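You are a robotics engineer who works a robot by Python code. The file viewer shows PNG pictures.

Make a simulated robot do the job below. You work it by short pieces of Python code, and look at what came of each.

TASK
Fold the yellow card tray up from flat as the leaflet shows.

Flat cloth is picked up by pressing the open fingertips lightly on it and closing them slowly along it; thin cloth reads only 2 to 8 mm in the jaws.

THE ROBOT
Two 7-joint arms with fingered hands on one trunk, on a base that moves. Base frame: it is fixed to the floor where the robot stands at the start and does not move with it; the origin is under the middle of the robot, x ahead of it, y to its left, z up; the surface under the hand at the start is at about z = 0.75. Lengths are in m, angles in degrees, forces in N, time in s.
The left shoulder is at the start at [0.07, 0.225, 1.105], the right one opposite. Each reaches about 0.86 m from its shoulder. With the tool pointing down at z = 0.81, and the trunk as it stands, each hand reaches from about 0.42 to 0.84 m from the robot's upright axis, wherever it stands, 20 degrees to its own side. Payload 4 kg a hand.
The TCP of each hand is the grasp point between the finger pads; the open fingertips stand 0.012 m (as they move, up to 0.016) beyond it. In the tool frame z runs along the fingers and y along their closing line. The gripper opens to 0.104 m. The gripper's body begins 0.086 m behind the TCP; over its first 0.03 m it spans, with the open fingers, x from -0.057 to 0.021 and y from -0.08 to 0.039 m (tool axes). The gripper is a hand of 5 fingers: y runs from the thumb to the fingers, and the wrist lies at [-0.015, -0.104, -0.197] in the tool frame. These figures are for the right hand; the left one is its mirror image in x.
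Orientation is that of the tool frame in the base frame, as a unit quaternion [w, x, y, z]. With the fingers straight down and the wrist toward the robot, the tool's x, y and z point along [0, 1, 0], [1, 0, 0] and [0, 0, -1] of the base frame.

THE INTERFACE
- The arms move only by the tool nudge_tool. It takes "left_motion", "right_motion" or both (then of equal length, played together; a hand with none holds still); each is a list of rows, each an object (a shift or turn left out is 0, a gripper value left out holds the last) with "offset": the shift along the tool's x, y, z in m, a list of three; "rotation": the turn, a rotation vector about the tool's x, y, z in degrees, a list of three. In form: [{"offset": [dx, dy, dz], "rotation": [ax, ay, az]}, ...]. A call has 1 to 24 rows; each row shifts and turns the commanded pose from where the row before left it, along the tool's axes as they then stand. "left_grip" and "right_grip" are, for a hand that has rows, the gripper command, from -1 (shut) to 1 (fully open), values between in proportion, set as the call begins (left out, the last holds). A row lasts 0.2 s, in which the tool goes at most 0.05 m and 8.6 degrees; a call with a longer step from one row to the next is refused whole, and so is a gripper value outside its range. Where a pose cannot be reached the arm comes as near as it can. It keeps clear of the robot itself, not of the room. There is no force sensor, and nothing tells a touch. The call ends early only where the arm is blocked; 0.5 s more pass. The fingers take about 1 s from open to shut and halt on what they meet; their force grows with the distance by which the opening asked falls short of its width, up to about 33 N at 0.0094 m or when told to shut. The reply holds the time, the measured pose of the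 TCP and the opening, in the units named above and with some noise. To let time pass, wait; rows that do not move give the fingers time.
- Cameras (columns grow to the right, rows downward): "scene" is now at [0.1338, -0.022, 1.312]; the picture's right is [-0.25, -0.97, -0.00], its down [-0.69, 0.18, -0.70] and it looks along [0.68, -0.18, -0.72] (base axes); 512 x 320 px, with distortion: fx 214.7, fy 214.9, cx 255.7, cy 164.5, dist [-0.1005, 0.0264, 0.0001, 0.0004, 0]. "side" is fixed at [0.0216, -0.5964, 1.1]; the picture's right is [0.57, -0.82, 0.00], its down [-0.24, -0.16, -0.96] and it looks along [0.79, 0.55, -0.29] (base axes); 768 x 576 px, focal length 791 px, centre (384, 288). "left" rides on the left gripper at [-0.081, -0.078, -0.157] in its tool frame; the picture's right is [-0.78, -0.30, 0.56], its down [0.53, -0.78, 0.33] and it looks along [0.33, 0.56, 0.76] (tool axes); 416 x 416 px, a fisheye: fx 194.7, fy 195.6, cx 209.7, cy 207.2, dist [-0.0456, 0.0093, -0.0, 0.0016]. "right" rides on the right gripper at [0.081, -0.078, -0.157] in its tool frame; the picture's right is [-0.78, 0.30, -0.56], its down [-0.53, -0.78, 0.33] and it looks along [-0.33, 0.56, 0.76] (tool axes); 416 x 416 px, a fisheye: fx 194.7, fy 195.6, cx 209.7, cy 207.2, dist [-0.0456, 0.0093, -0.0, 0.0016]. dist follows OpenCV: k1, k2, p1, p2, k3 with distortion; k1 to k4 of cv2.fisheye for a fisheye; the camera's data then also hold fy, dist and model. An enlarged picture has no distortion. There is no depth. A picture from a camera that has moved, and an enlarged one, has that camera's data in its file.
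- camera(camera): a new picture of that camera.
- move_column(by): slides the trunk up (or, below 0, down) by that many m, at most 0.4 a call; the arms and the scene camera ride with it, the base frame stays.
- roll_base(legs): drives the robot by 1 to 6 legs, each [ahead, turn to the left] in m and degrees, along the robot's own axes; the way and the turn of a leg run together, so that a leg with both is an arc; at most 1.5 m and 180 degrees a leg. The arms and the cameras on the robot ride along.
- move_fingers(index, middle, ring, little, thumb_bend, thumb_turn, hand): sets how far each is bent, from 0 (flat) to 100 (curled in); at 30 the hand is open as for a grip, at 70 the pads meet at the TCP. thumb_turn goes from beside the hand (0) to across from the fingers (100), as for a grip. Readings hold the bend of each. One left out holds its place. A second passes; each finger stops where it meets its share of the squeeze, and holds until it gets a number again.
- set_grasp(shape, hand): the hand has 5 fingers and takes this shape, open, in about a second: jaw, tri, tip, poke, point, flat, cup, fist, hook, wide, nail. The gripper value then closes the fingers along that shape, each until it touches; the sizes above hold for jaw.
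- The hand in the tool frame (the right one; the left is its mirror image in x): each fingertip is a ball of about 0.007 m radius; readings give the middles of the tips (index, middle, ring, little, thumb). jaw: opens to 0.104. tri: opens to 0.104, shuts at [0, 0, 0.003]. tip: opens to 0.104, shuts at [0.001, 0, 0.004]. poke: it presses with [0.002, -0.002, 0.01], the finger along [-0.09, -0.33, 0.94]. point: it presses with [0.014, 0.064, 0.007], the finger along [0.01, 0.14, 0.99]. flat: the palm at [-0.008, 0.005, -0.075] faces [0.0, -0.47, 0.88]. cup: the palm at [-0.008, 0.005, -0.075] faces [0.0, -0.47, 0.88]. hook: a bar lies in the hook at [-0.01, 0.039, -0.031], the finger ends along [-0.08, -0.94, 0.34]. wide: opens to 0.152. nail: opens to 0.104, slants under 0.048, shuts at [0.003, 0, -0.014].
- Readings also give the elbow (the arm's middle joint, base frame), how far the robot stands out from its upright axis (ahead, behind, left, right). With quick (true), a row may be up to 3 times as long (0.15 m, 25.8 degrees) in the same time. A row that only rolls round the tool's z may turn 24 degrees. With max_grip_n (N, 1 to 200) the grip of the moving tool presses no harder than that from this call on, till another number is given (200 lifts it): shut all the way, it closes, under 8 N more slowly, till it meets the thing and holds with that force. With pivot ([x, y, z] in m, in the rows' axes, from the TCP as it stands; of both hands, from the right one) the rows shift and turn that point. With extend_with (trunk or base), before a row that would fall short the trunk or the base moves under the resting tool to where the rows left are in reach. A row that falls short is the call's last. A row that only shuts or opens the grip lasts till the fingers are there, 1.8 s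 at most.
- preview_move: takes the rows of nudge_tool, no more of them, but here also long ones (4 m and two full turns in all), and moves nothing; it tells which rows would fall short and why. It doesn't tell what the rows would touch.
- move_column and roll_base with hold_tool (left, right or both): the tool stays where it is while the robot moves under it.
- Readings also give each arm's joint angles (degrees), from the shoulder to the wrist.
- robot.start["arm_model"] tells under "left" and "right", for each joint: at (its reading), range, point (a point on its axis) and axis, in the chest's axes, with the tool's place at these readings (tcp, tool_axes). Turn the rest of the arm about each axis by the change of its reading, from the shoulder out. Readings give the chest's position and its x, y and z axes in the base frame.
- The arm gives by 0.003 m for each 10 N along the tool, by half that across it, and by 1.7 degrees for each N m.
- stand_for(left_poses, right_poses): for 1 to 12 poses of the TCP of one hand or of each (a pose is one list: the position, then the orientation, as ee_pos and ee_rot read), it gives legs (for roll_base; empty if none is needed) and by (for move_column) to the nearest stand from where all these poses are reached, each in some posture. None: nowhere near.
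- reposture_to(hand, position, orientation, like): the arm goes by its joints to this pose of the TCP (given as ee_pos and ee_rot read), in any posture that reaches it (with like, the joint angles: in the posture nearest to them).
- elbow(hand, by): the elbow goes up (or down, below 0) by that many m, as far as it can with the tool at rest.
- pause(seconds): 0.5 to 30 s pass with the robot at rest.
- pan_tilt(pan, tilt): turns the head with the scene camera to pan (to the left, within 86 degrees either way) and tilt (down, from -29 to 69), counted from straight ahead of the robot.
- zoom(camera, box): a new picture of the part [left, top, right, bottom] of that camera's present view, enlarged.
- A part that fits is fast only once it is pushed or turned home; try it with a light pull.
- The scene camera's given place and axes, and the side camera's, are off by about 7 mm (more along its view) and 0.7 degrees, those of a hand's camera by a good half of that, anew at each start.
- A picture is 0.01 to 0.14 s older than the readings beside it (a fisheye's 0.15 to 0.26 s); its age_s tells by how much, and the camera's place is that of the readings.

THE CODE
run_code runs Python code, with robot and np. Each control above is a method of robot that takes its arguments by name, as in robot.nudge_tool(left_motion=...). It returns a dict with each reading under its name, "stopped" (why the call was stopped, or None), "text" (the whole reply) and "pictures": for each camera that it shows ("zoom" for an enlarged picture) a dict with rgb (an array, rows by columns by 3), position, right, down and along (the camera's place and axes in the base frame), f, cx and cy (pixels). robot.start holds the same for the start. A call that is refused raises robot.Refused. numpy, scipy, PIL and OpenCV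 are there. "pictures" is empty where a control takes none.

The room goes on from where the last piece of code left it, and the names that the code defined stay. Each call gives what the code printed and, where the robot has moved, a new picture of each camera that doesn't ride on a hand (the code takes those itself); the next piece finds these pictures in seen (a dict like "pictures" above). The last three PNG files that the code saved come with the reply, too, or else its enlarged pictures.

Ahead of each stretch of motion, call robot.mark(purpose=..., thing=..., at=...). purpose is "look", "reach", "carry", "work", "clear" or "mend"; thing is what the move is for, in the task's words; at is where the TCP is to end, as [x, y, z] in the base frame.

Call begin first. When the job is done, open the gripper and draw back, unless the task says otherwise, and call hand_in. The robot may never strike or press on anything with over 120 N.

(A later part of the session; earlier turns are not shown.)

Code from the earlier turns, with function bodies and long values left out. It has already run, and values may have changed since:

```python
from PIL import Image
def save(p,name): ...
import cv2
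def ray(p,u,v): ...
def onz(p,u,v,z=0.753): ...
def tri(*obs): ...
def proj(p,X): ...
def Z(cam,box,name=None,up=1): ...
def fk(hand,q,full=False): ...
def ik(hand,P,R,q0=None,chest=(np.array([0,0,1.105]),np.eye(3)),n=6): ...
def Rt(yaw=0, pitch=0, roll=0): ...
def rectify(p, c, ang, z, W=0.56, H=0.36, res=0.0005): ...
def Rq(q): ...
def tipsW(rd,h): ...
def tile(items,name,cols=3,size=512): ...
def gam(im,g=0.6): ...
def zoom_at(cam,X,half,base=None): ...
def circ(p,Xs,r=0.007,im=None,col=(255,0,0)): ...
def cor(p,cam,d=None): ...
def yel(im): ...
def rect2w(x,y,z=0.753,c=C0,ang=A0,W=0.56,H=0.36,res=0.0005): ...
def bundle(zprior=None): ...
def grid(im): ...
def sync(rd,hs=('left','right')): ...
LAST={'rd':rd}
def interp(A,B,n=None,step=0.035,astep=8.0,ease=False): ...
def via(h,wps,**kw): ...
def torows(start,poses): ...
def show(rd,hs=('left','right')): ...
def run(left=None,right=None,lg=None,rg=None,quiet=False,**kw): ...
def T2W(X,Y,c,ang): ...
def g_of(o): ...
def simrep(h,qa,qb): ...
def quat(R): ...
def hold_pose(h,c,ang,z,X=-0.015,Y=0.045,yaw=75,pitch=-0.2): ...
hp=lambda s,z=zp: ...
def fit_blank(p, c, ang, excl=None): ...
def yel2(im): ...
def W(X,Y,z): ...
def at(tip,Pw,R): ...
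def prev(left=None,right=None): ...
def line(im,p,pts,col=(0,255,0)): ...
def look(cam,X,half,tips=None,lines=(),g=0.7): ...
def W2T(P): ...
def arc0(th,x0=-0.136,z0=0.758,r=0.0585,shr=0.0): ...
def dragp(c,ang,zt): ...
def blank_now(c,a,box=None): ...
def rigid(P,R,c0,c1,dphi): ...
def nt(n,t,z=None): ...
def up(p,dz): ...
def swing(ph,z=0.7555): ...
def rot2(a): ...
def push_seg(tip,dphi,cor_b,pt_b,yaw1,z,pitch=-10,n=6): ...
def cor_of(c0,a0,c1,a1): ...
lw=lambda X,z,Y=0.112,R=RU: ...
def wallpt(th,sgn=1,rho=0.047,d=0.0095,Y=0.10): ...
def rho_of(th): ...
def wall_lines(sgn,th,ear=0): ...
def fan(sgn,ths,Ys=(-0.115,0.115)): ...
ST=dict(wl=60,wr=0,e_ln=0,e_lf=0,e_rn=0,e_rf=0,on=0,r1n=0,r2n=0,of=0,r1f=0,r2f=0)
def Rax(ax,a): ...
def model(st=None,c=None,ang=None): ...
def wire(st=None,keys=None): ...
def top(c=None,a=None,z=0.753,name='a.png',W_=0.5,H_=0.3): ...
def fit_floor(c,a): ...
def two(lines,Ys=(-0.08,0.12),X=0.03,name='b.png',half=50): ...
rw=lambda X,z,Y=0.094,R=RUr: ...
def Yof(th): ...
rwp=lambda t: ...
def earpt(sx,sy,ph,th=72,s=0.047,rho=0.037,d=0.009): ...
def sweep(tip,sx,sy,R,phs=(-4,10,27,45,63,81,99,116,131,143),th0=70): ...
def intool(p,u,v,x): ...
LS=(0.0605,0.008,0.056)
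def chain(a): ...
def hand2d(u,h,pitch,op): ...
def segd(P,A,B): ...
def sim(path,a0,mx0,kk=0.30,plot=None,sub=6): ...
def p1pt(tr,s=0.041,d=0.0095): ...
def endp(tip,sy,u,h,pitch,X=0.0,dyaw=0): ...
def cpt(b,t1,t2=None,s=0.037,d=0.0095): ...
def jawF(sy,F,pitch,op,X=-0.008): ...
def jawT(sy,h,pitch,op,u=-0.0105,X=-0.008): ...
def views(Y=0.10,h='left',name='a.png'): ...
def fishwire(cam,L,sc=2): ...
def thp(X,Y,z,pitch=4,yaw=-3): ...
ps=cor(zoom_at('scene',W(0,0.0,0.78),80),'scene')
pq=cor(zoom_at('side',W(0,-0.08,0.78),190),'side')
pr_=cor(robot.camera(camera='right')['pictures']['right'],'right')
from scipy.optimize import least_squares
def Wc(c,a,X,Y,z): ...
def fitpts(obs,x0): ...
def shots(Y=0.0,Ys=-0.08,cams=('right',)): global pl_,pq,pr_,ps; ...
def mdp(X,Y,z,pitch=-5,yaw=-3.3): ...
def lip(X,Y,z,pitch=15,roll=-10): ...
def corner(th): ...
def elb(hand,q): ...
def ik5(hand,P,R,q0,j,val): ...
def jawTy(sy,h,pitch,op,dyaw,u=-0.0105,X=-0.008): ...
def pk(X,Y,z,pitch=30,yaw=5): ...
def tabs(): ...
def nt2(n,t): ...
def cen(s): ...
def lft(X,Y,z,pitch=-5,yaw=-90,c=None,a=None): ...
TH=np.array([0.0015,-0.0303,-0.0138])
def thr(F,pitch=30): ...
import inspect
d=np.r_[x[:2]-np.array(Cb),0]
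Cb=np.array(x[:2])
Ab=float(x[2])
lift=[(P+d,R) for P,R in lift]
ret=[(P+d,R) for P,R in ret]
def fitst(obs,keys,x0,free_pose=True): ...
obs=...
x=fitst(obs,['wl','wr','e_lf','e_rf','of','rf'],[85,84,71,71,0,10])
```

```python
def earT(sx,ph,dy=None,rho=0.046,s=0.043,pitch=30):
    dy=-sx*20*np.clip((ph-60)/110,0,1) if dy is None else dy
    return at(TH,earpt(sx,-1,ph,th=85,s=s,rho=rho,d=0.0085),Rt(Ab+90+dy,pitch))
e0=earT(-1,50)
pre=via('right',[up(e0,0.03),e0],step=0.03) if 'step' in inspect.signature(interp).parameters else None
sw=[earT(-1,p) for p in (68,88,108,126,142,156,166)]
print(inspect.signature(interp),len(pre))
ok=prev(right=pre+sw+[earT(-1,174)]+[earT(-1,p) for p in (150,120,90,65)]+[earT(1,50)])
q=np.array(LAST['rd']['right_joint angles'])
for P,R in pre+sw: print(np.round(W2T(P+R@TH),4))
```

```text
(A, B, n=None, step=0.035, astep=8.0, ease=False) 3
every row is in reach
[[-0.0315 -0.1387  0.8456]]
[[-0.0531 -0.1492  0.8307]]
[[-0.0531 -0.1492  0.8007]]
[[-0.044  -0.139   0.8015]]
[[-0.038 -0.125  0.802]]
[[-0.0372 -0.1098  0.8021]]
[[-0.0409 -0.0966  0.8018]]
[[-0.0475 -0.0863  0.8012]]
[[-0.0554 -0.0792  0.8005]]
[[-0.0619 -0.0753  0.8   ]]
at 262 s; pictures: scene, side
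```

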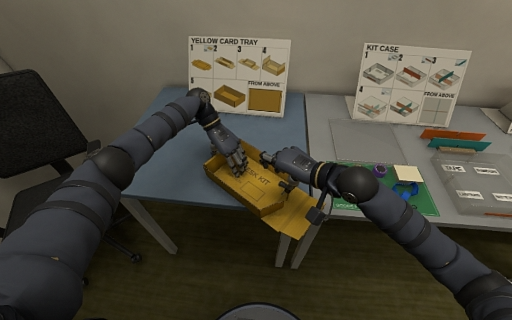

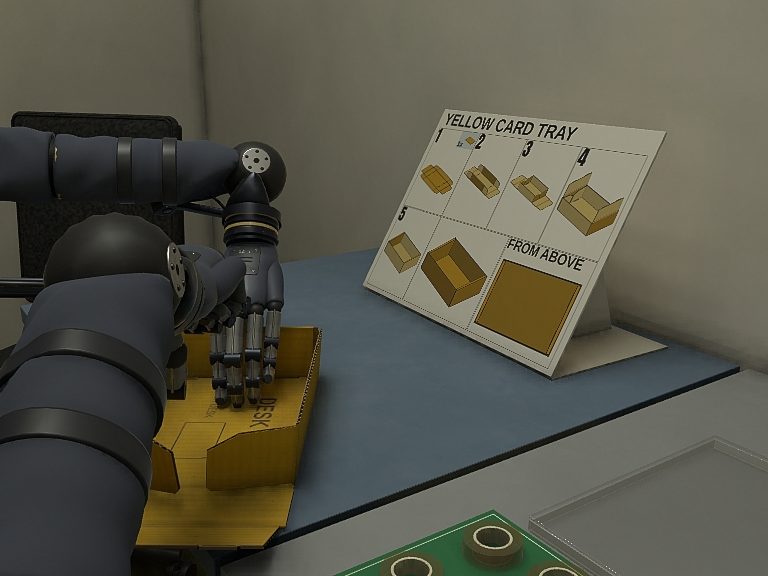

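```python
e0=earT(-1,50,rho=0.044)
pre=via('right',[up(e0,0.03),e0],step=0.03)
sw=[earT(-1,p,rho=0.044) for p in (68,88,108,126,142,156)]
robot.mark(purpose='mend',thing='ear of the yellow card tray, creased further in',at=[float(v) for v in sw[-1][0]])
rd=run(right=pre+sw); show(rd,['left'])
print(np.round(W2T(tipsW(rd,'right')),4))
ST.update(wl=85,wr=85,e_lf=69,e_rf=156,of=0,r1f=12,r2f=12)
L=wire(None,['floor','wl','wr','e_rf'])
a=look('scene',W(-0.02,-0.06,0.79),70,lines=L,tips=tipsW(rd,'right'))
b=look('side',W(0,-0.05,0.80),200)
Image.fromarray(cv2.resize(a,None,fx=2,fy=2)).save('a.png');Image.fromarray(b).save('b.png');Image.fromarray(fishwire('right',[],2)).save('c.png')
```

```text
right pos [ 0.4427 -0.0479  0.8006] err mm [ 1.2  0.3 -1.1] rot err [-0.2 -0.1 -0.3] open 0.0446 bend [61.0, 93.0, 95.0, 96.0, 40.0, 100.0]
   q [42.0, 30.0, -65.2, 105.7, 64.8, -31.1, -15.8] tips [[0.0008, 0.0298, -0.0138], [-0.0086, -0.0042, -0.0468], [-0.025, -0.0072, -0.0544], [-0.0358, -0.0077, -0.0619], [-0.0001, -0.0302, -0.0154]]
t 264.4 stopped None
left pos [ 0.5901 -0.0125  0.7674] err mm [-2.2 -3.8 10.4] rot err [-2.1  1.4  0.2] open 0.101 bend [30.0, 36.0, 30.0, 31.0, 29.0, 97.0]
   q [67.7, 22.3, -66.4, 47.0, 98.8, -93.9, -103.8] tips [[-0.0055, 0.0586, 0.0032], [0.011, 0.0518, 0.0046], [0.0261, 0.0587, -0.0004], [0.043, 0.0564, -0.0189], [0.0, -0.0596, 0.0014]]
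t 264.4 stopped None
[[-0.0697 -0.0282  0.8274]
 [-0.0472 -0.0693  0.8391]
 [-0.0297 -0.0706  0.8442]
 [-0.0181 -0.0714  0.8505]
 [-0.0532 -0.0783  0.7989]]
at 264 s; pictures: scene, side, a.png, b.png, c.png
```

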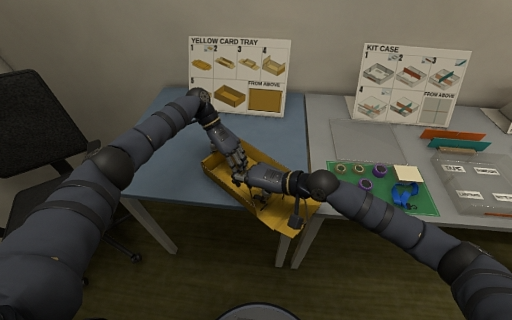

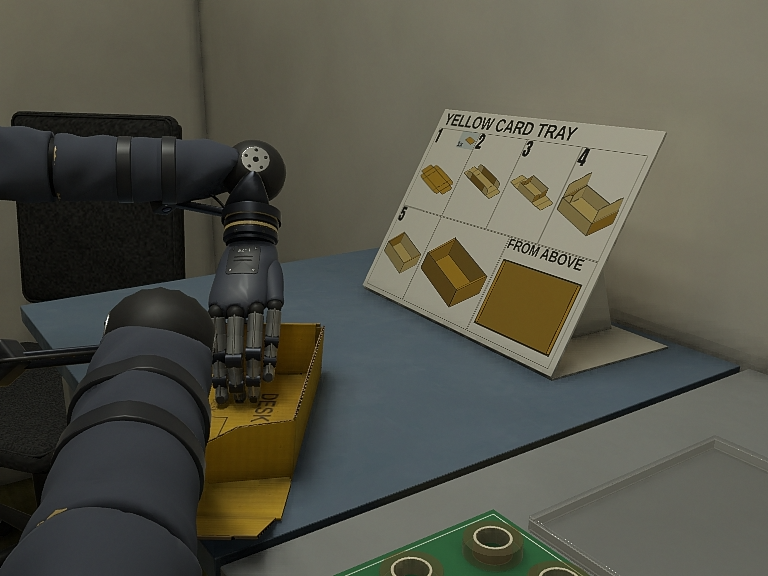

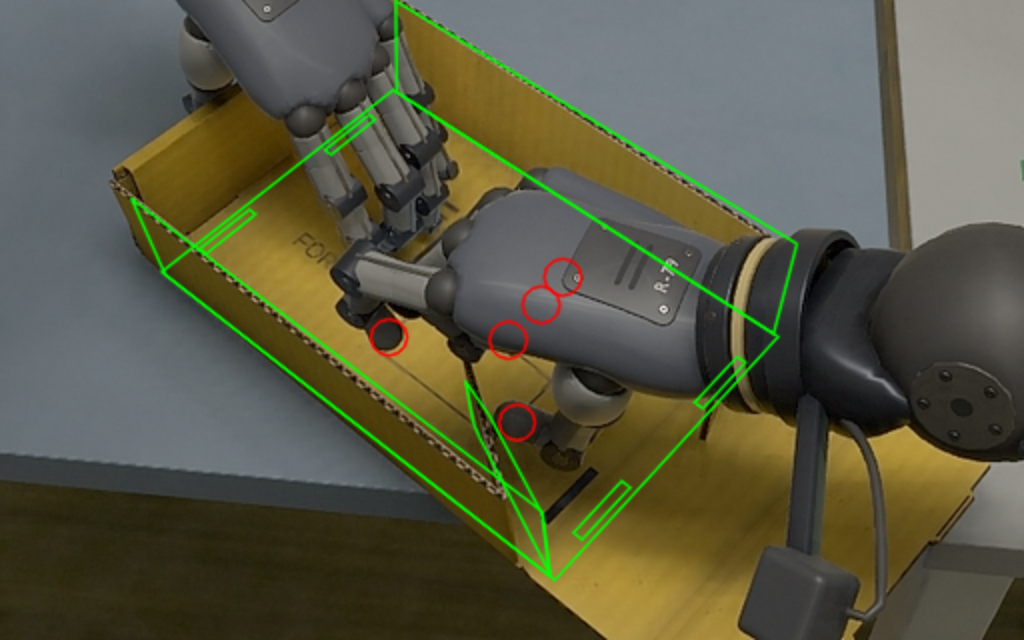

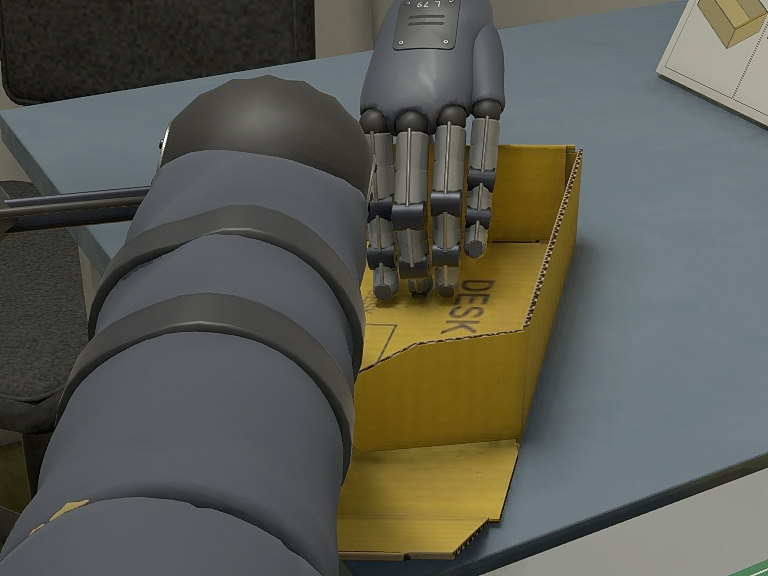

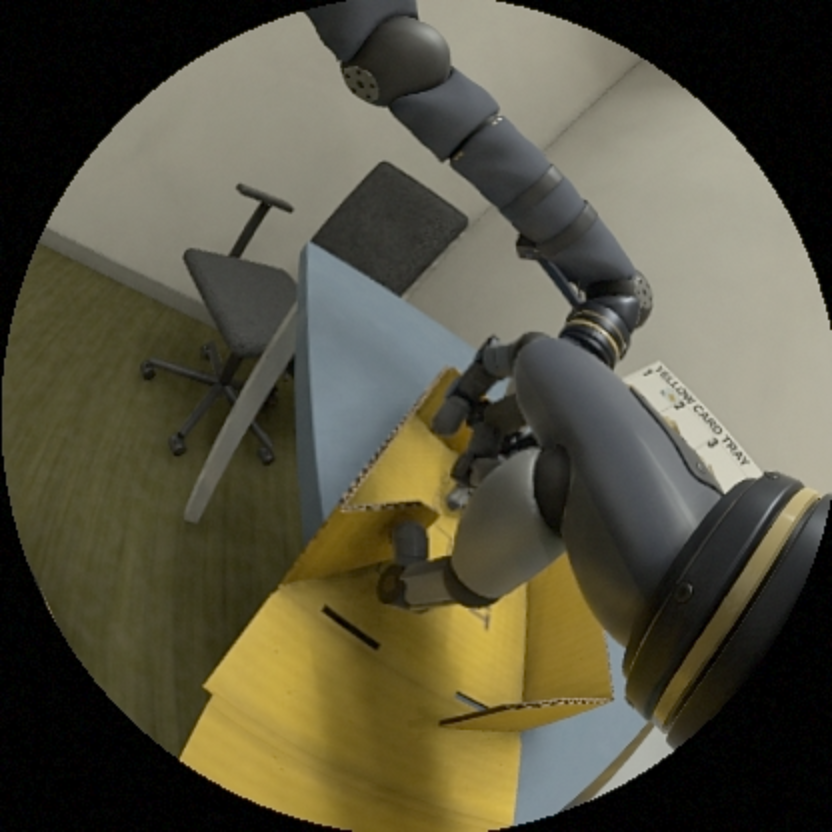

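```python
shots(0.0,-0.03)
```

```text
at 264 s; pictures: a.png, b.png, c.png
```

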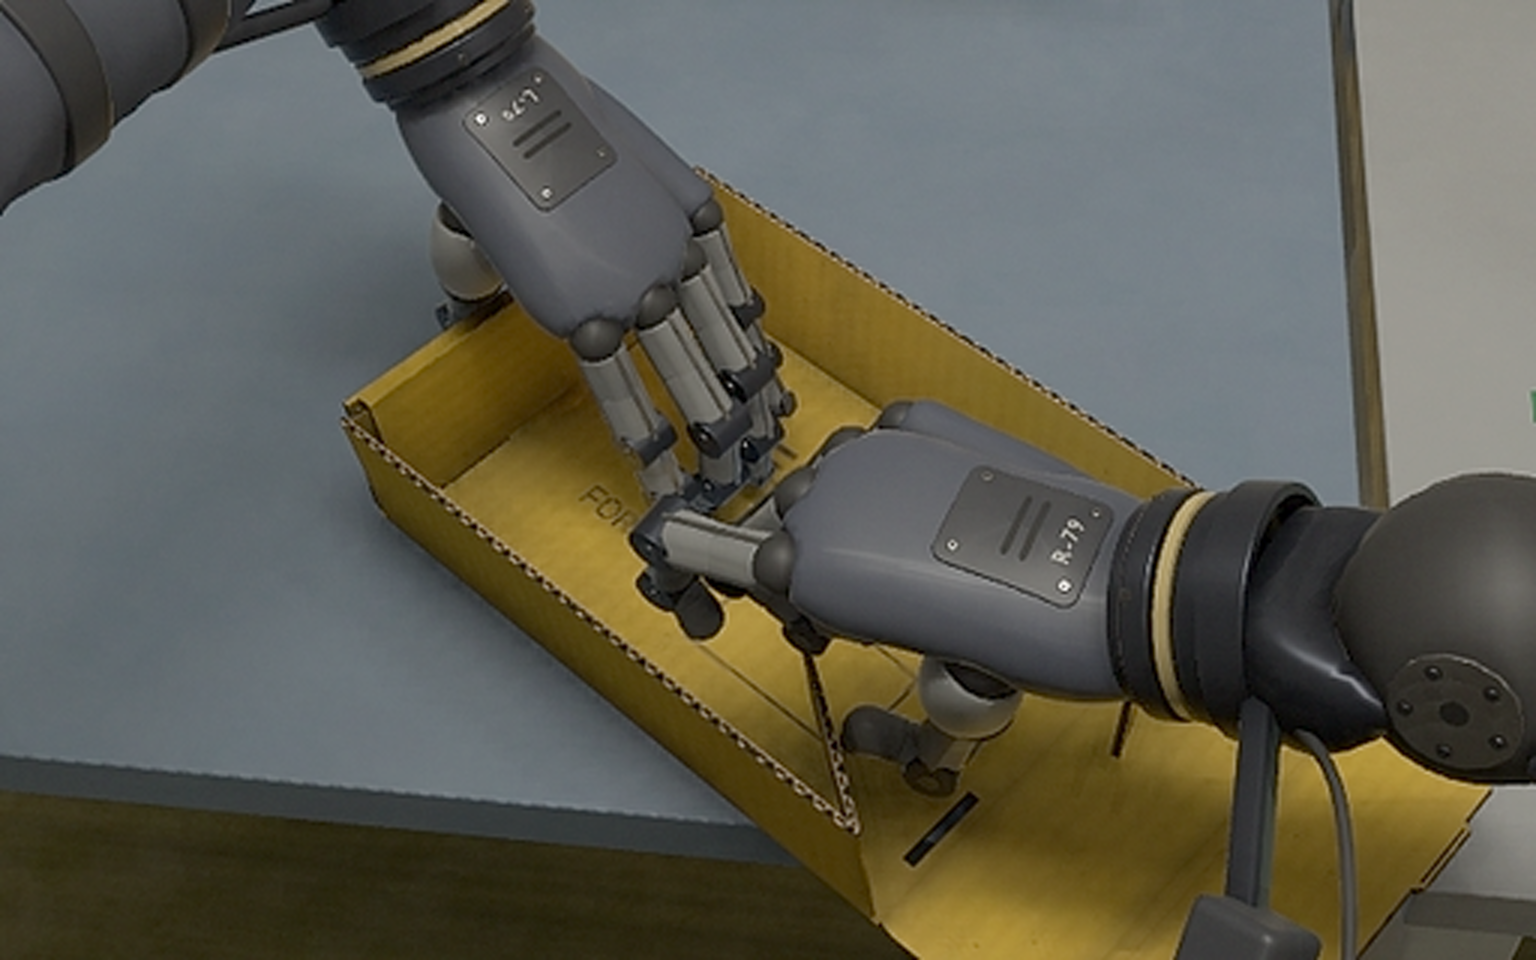

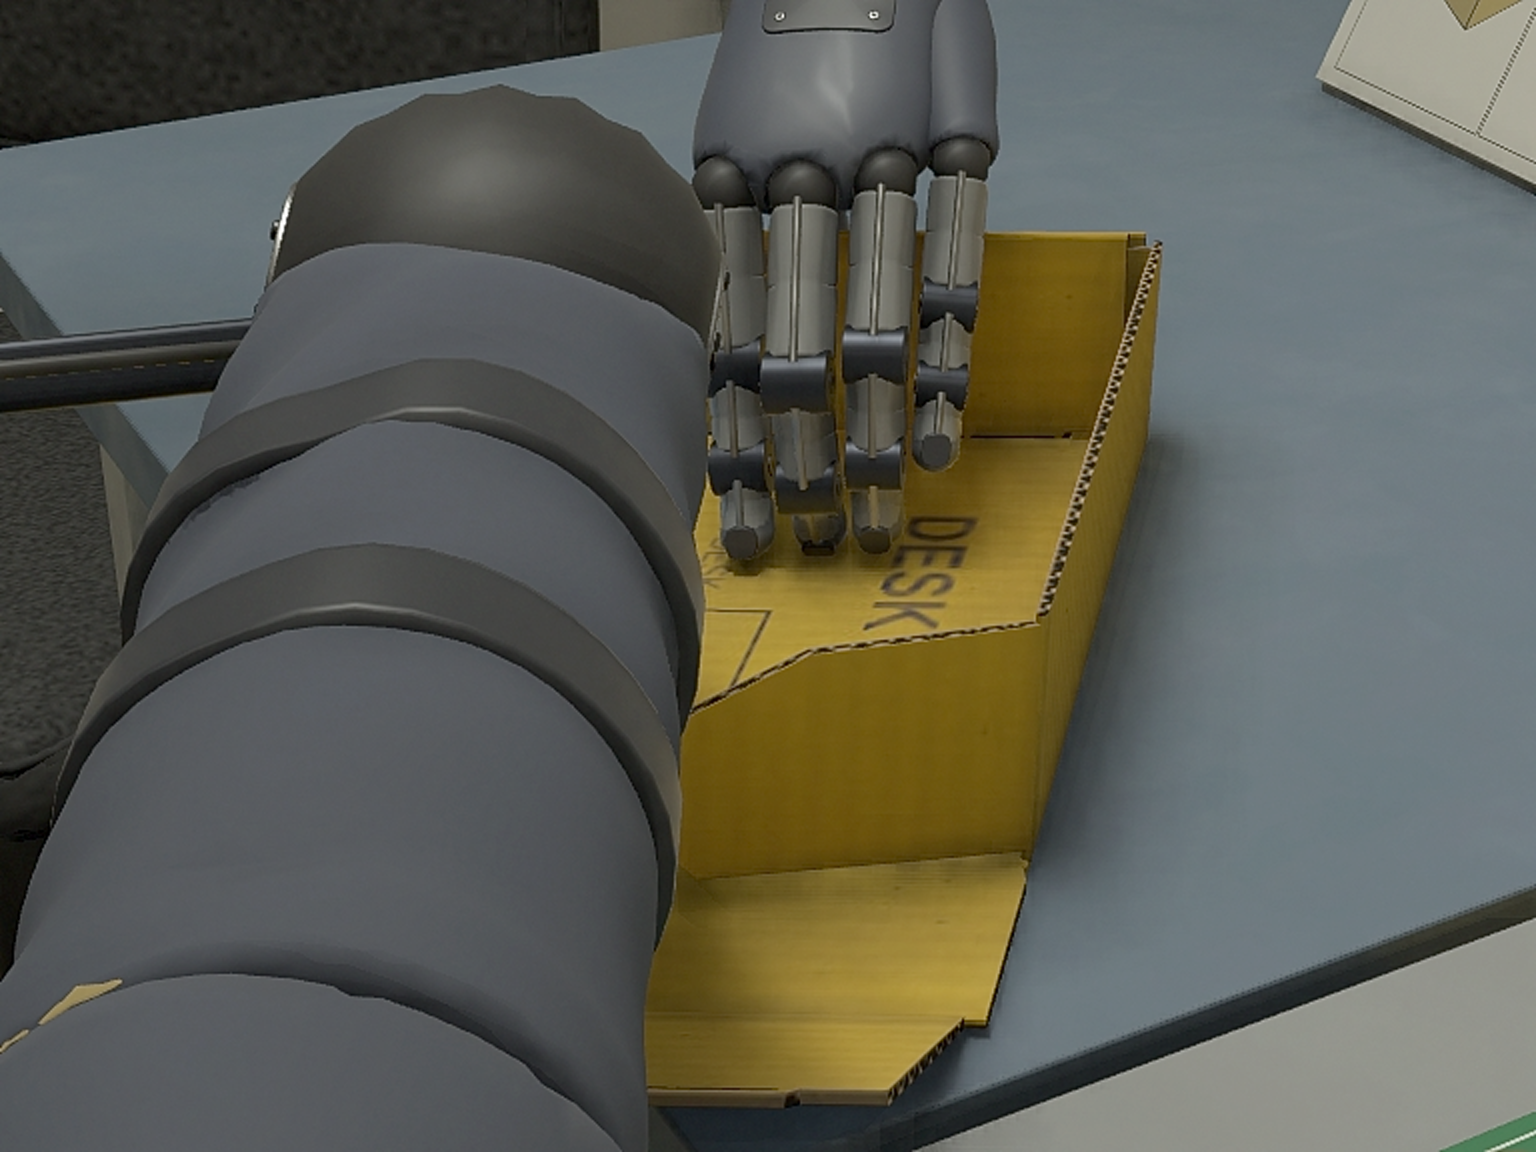

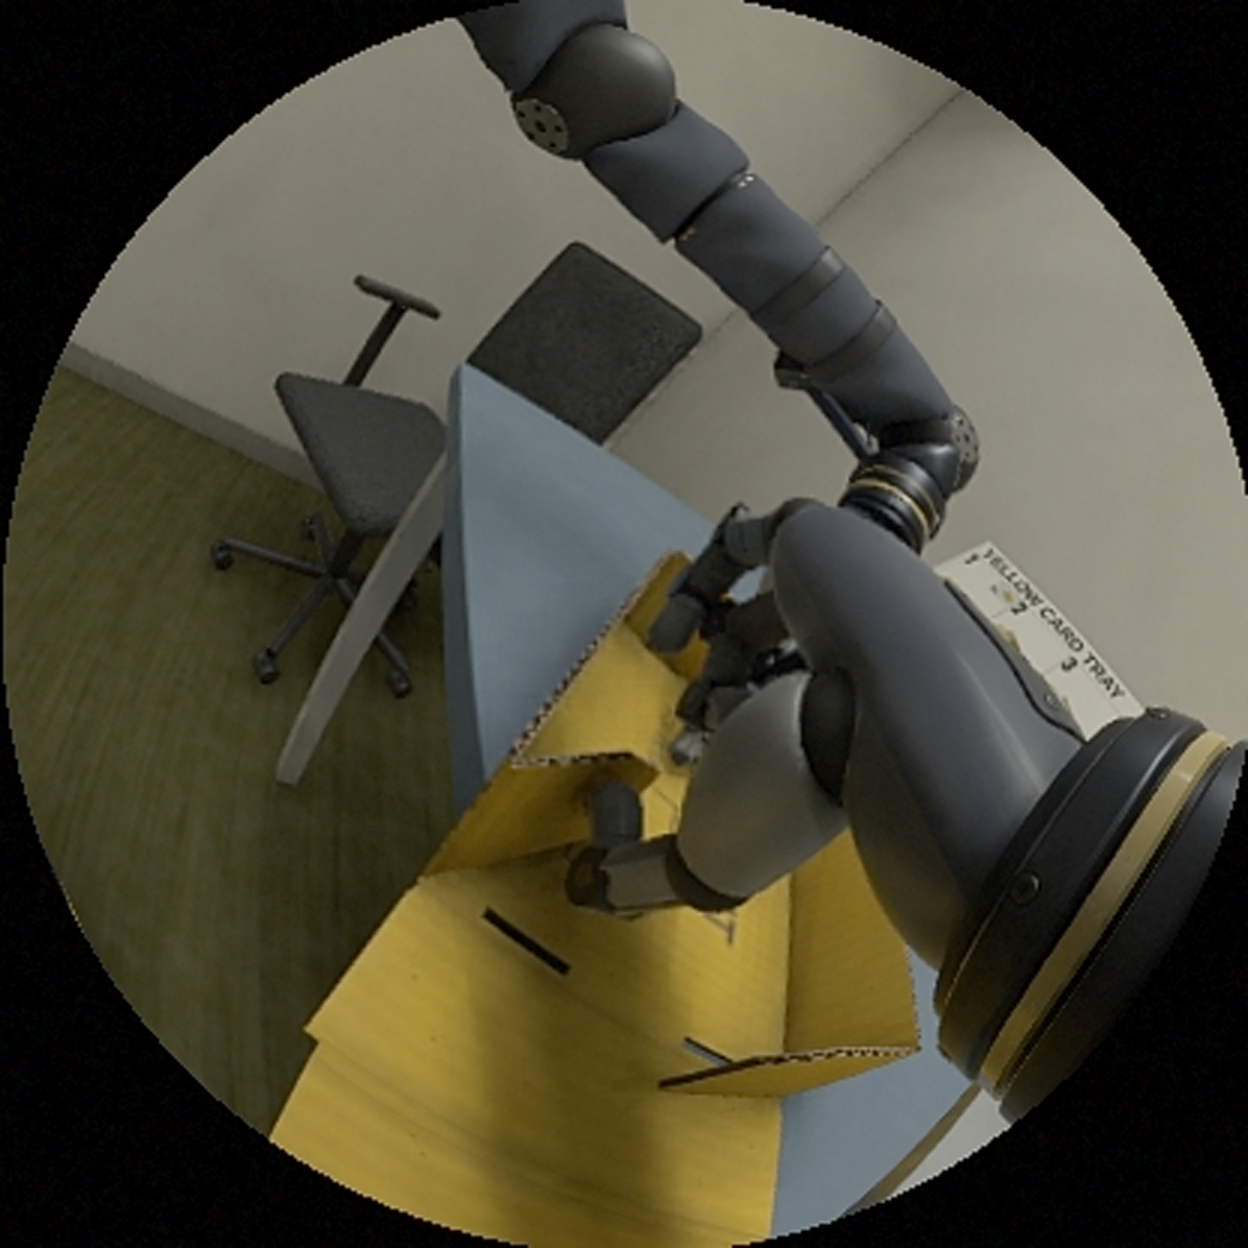

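```python
obs=[(ps,3,(345,422),('wr',1)),(ps,3,(853,830),('wr',2)),(ps,3,(700,171),('wl',1)),(pq,2,(1158,243),('wl',1)),(pq,2,(1042,617),('wl',2)),
(ps,3,(905,858),('slot-1-1',1)),(ps,3,(967,793),('slot-1-1',0)),(ps,3,(1116,755),('e_lf',4)),(pq,2,(808,654),('e_lf',2)),
(pq,2,(988,1022),('of',1)),(pq,2,(890,1095),('r2f',1)),(ps,3,(1490,791),('r2f',1)),(ps,3,(811,668),('e_rf',2)),(pr_,3,(628,756),('e_rf',2)),(pr_,3,(513,760),('wr',2)),(pr_,3,(917,1047),('wl',2)),(pr_,3,(305,1030),('of',2))]
x=fitst(obs,['wl','wr','e_lf','e_rf','of','rf'],[85,84,69,140,0,12])
```

```text
shift [0.     0.0129] -1.65 {'wl': np.float64(86.1), 'wr': np.float64(83.7), 'e_lf': np.float64(69.2), 'e_rf': np.float64(146.4), 'of': np.float64(-0.7), 'rf': np.float64(12.3)} res [-0.5 -2.5 -0.1 -0.3 -0.9 -1.4  0.2 -1.1 -0.9 -2.6 -0.5 -0.3  0.7 -0.3
  0.3  1.   0.1 -2.2 -0.8  0.9 -0.3 -0.3  1.4  0.1  1.6  7.8  2.6 -1.3
  1.  -0.5  0.8 -0.3  1.5  0.6]
at 264 s; pictures: none, as the robot has not moved
```

```python
Cb=np.array(x[:2]); Ab=float(x[2])
print(np.round(W2T(tipsW(LAST['rd'],'right'))[4],4),np.round(W2T(tipsW(LAST['rd'],'left')),4))
sw=[earT(-1,p,rho=0.044,s=s_,dy=d_) for p,s_,d_ in ((152,0.040,20),(163,0.045,21),(172,0.046,22))]
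if prev(right=sw):
    robot.mark(purpose='mend',thing='ear of the yellow card tray, creased further in',at=[float(v) for v in sw[-1][0]])
    rd=run(right=sw); show(rd,['left'])
    print(np.round(W2T(tipsW(rd,'right')),4))
    L=wire({'e_rf':172},['floor','wl','wr'])
    a=look('scene',W(-0.02,-0.02,0.79),75,lines=L)
    b=look('side',W(0,-0.05,0.80),200,lines=L)
    Image.fromarray(cv2.resize(a,None,fx=3,fy=3,interpolation=cv2.INTER_CUBIC)).save('a.png');Image.fromarray(b).save('b.png');Image.fromarray(fishwire('right',[],2)).save('c.png')
```

```text
[-0.0505 -0.0928  0.7989] [[-0.0157  0.0241  0.7614]
 [ 0.0006  0.0315  0.7606]
 [ 0.0158  0.0248  0.7655]
 [ 0.0324  0.0268  0.7843]
 [-0.0142  0.1422  0.7688]]
every row is in reach
right pos [ 0.4545 -0.0219  0.7989] err mm [ 1.8  1.8 -1.9] rot err [-0.3 -0.2  0.1] open 0.0456 bend [61.0, 93.0, 95.0, 96.0, 40.0, 100.0]
   q [44.4, 25.7, -67.2, 101.4, 68.8, -31.4, -20.2] tips [[0.0008, 0.0298, -0.0138], [-0.0086, -0.0042, -0.0468], [-0.025, -0.0072, -0.0544], [-0.0358, -0.0077, -0.0619], [0.0002, -0.0299, -0.0147]]
t 265.6 stopped None
left pos [ 0.5926 -0.0091  0.7683] err mm [ 0.3 -0.4 11.3] rot err [-2.   1.2  0.5] open 0.1029 bend [30.0, 33.0, 30.0, 31.0, 29.0, 97.0]
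   q [67.8, 22.5, -66.3, 46.7, 98.7, -93.8, -103.9] tips [[-0.0055, 0.0586, 0.0032], [0.0109, 0.0554, 0.0037], [0.0261, 0.0587, -0.0004], [0.043, 0.0564, -0.0189], [0.0, -0.0596, 0.0014]]
t 265.6 stopped None
[[-0.0852 -0.0196  0.8257]
 [-0.0592 -0.0586  0.8374]
 [-0.0416 -0.0584  0.8426]
 [-0.0301 -0.0582  0.8489]
 [-0.0648 -0.0677  0.7967]]
at 266 s; pictures: scene, side, a.png, b.png, c.png
```

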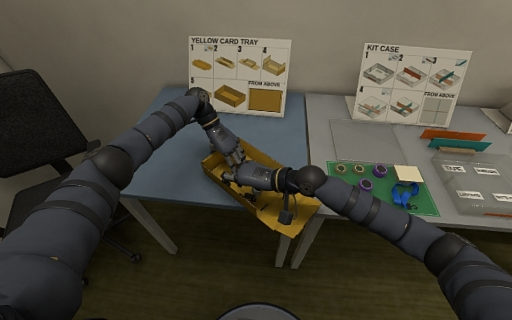

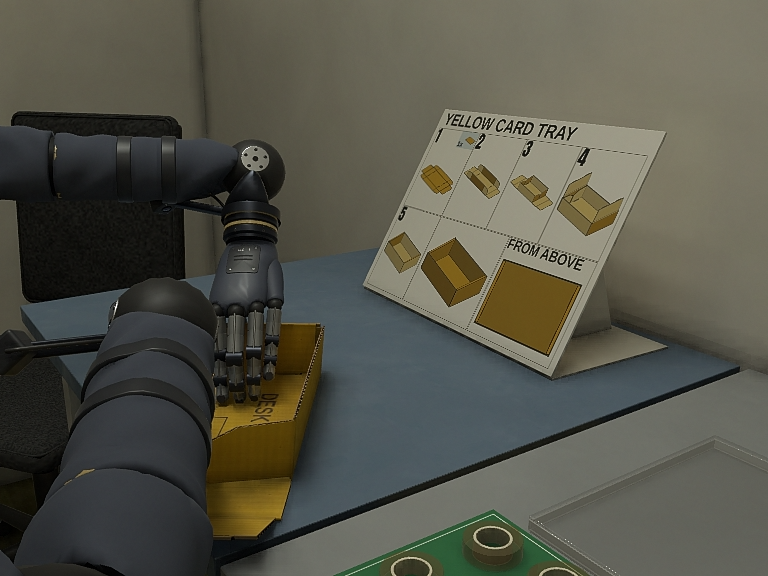

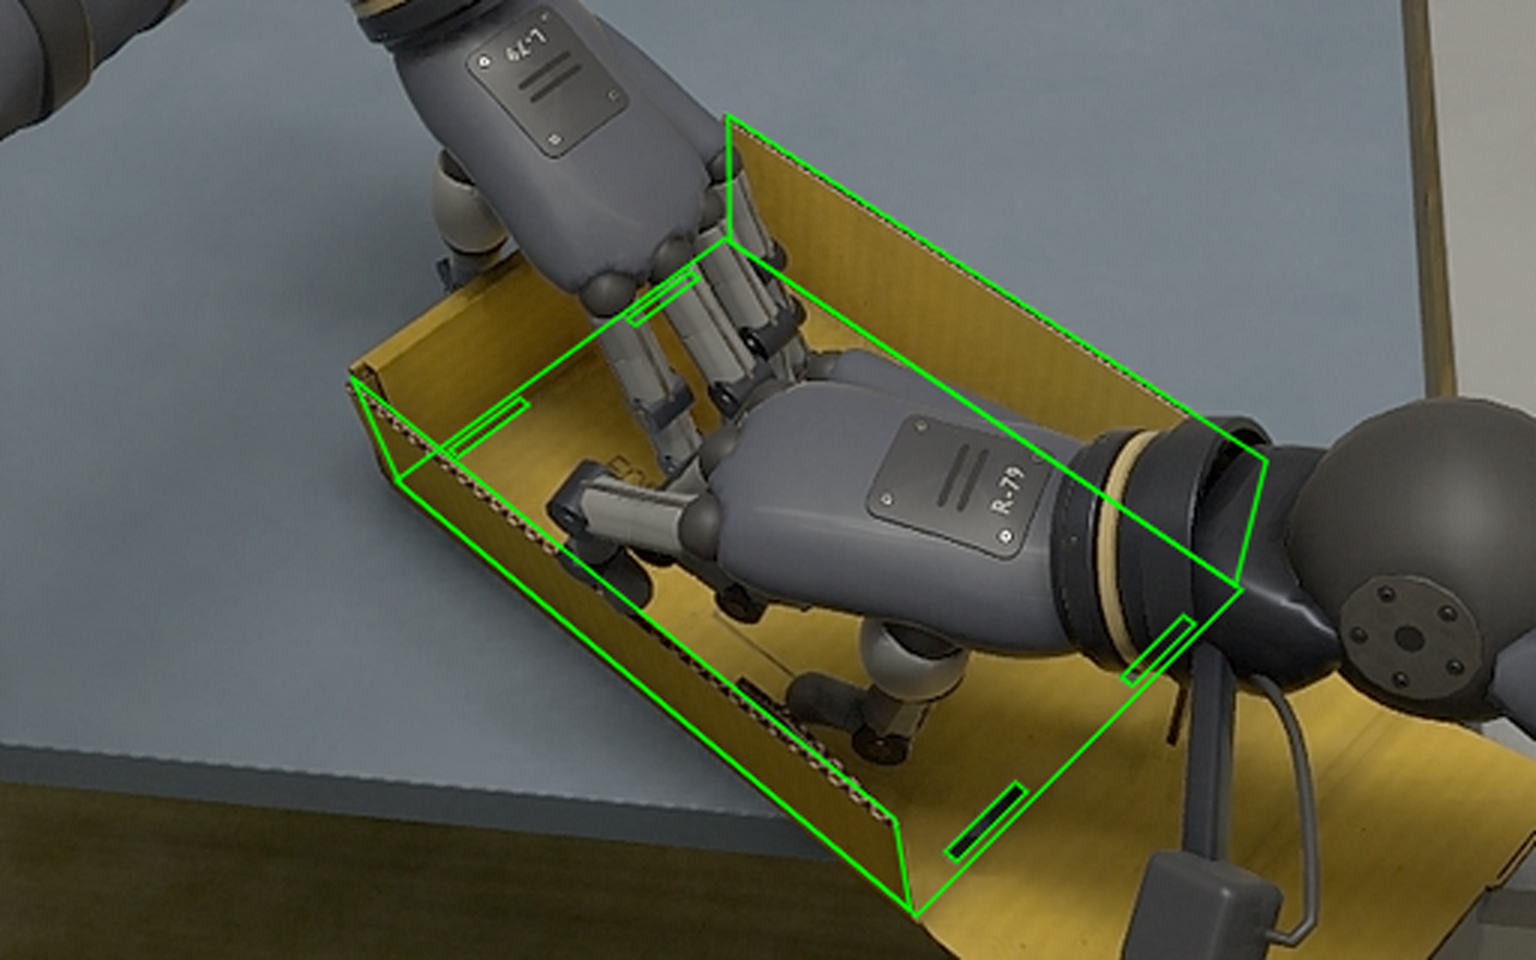

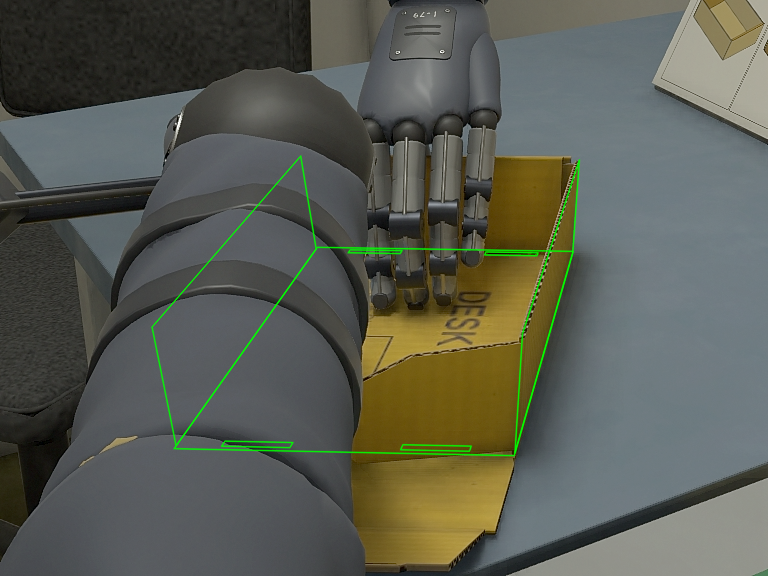

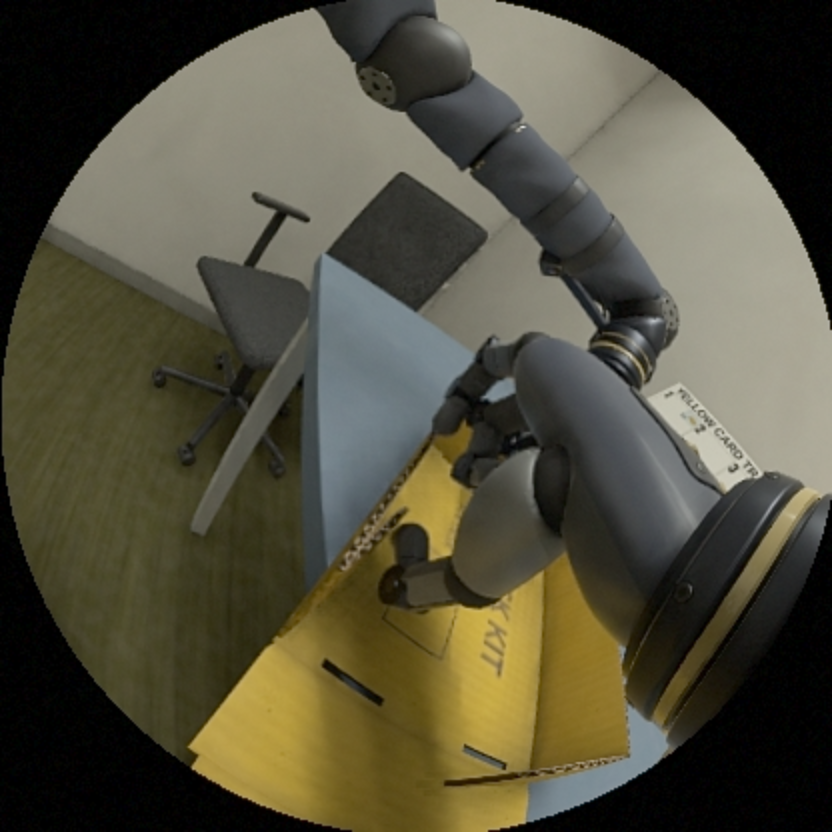

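```python
sw=[earT(-1,177,rho=0.044,s=0.046,dy=22)]+[earT(-1,p,rho=0.044,s=0.046) for p in (155,130,105,80)]
sw+=[at(TH,W(-0.020,-0.156,0.800),Rt(Ab+90,30)),at(TH,W(0.018,-0.160,0.800),Rt(Ab+90,30)),earT(1,54,rho=0.044,s=0.045)]
for P,R in sw: print(np.round(W2T(P+R@TH),4))
sw2=[earT(1,p,rho=0.044,s=0.045) for p in (70,88,108,126,142,156,166,174)]
if prev(right=sw+sw2):
    robot.mark(purpose='mend',thing='ears of the yellow card tray, creased further in',at=[float(v) for v in sw[-1][0]])
    rd=run(right=sw); show(rd,['left'])
    shots(-0.03,-0.06)
```

```text
[[-0.0695 -0.0695  0.7973]]
[[-0.0533 -0.0769  0.7987]]
[[-0.0398 -0.0919  0.7999]]
[[-0.0339 -0.1113  0.8004]]
[[-0.0367 -0.1314  0.8002]]
[[-0.02  -0.156  0.8  ]]
[[ 0.018 -0.16   0.8  ]]
[[ 0.049  -0.1483  0.7991]]
every row is in reach
right pos [ 0.4572 -0.1726  0.8031] err mm [ 0.2 -0.9  0.8] rot err [-0.  -0.2 -0.4] open 0.0445 bend [61.0, 93.0, 95.0, 96.0, 39.0, 100.0]
   q [34.0, 40.9, -53.7, 109.9, 50.5, -29.6, 0.4] tips [[0.0008, 0.0298, -0.0138], [-0.0086, -0.0042, -0.0468], [-0.025, -0.0072, -0.0544], [-0.0358, -0.0077, -0.0619], [0.0018, -0.0306, -0.0142]]
t 267.9 stopped None
left pos [ 0.5907 -0.0121  0.7671] err mm [-1.6 -3.4 10.1] rot err [-2.4  1.3  0.6] open 0.096 bend [30.0, 33.0, 30.0, 31.0, 35.0, 97.0]
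   q [67.6, 22.5, -66.2, 47.2, 98.8, -93.5, -103.5] tips [[-0.0055, 0.0586, 0.0032], [0.0138, 0.0543, 0.0038], [0.0261, 0.0587, -0.0004], [0.043, 0.0564, -0.0189], [0.0009, -0.0594, 0.0002]]
t 267.9 stopped None
at 271 s; pictures: scene, side, a.png, b.png, c.png
```

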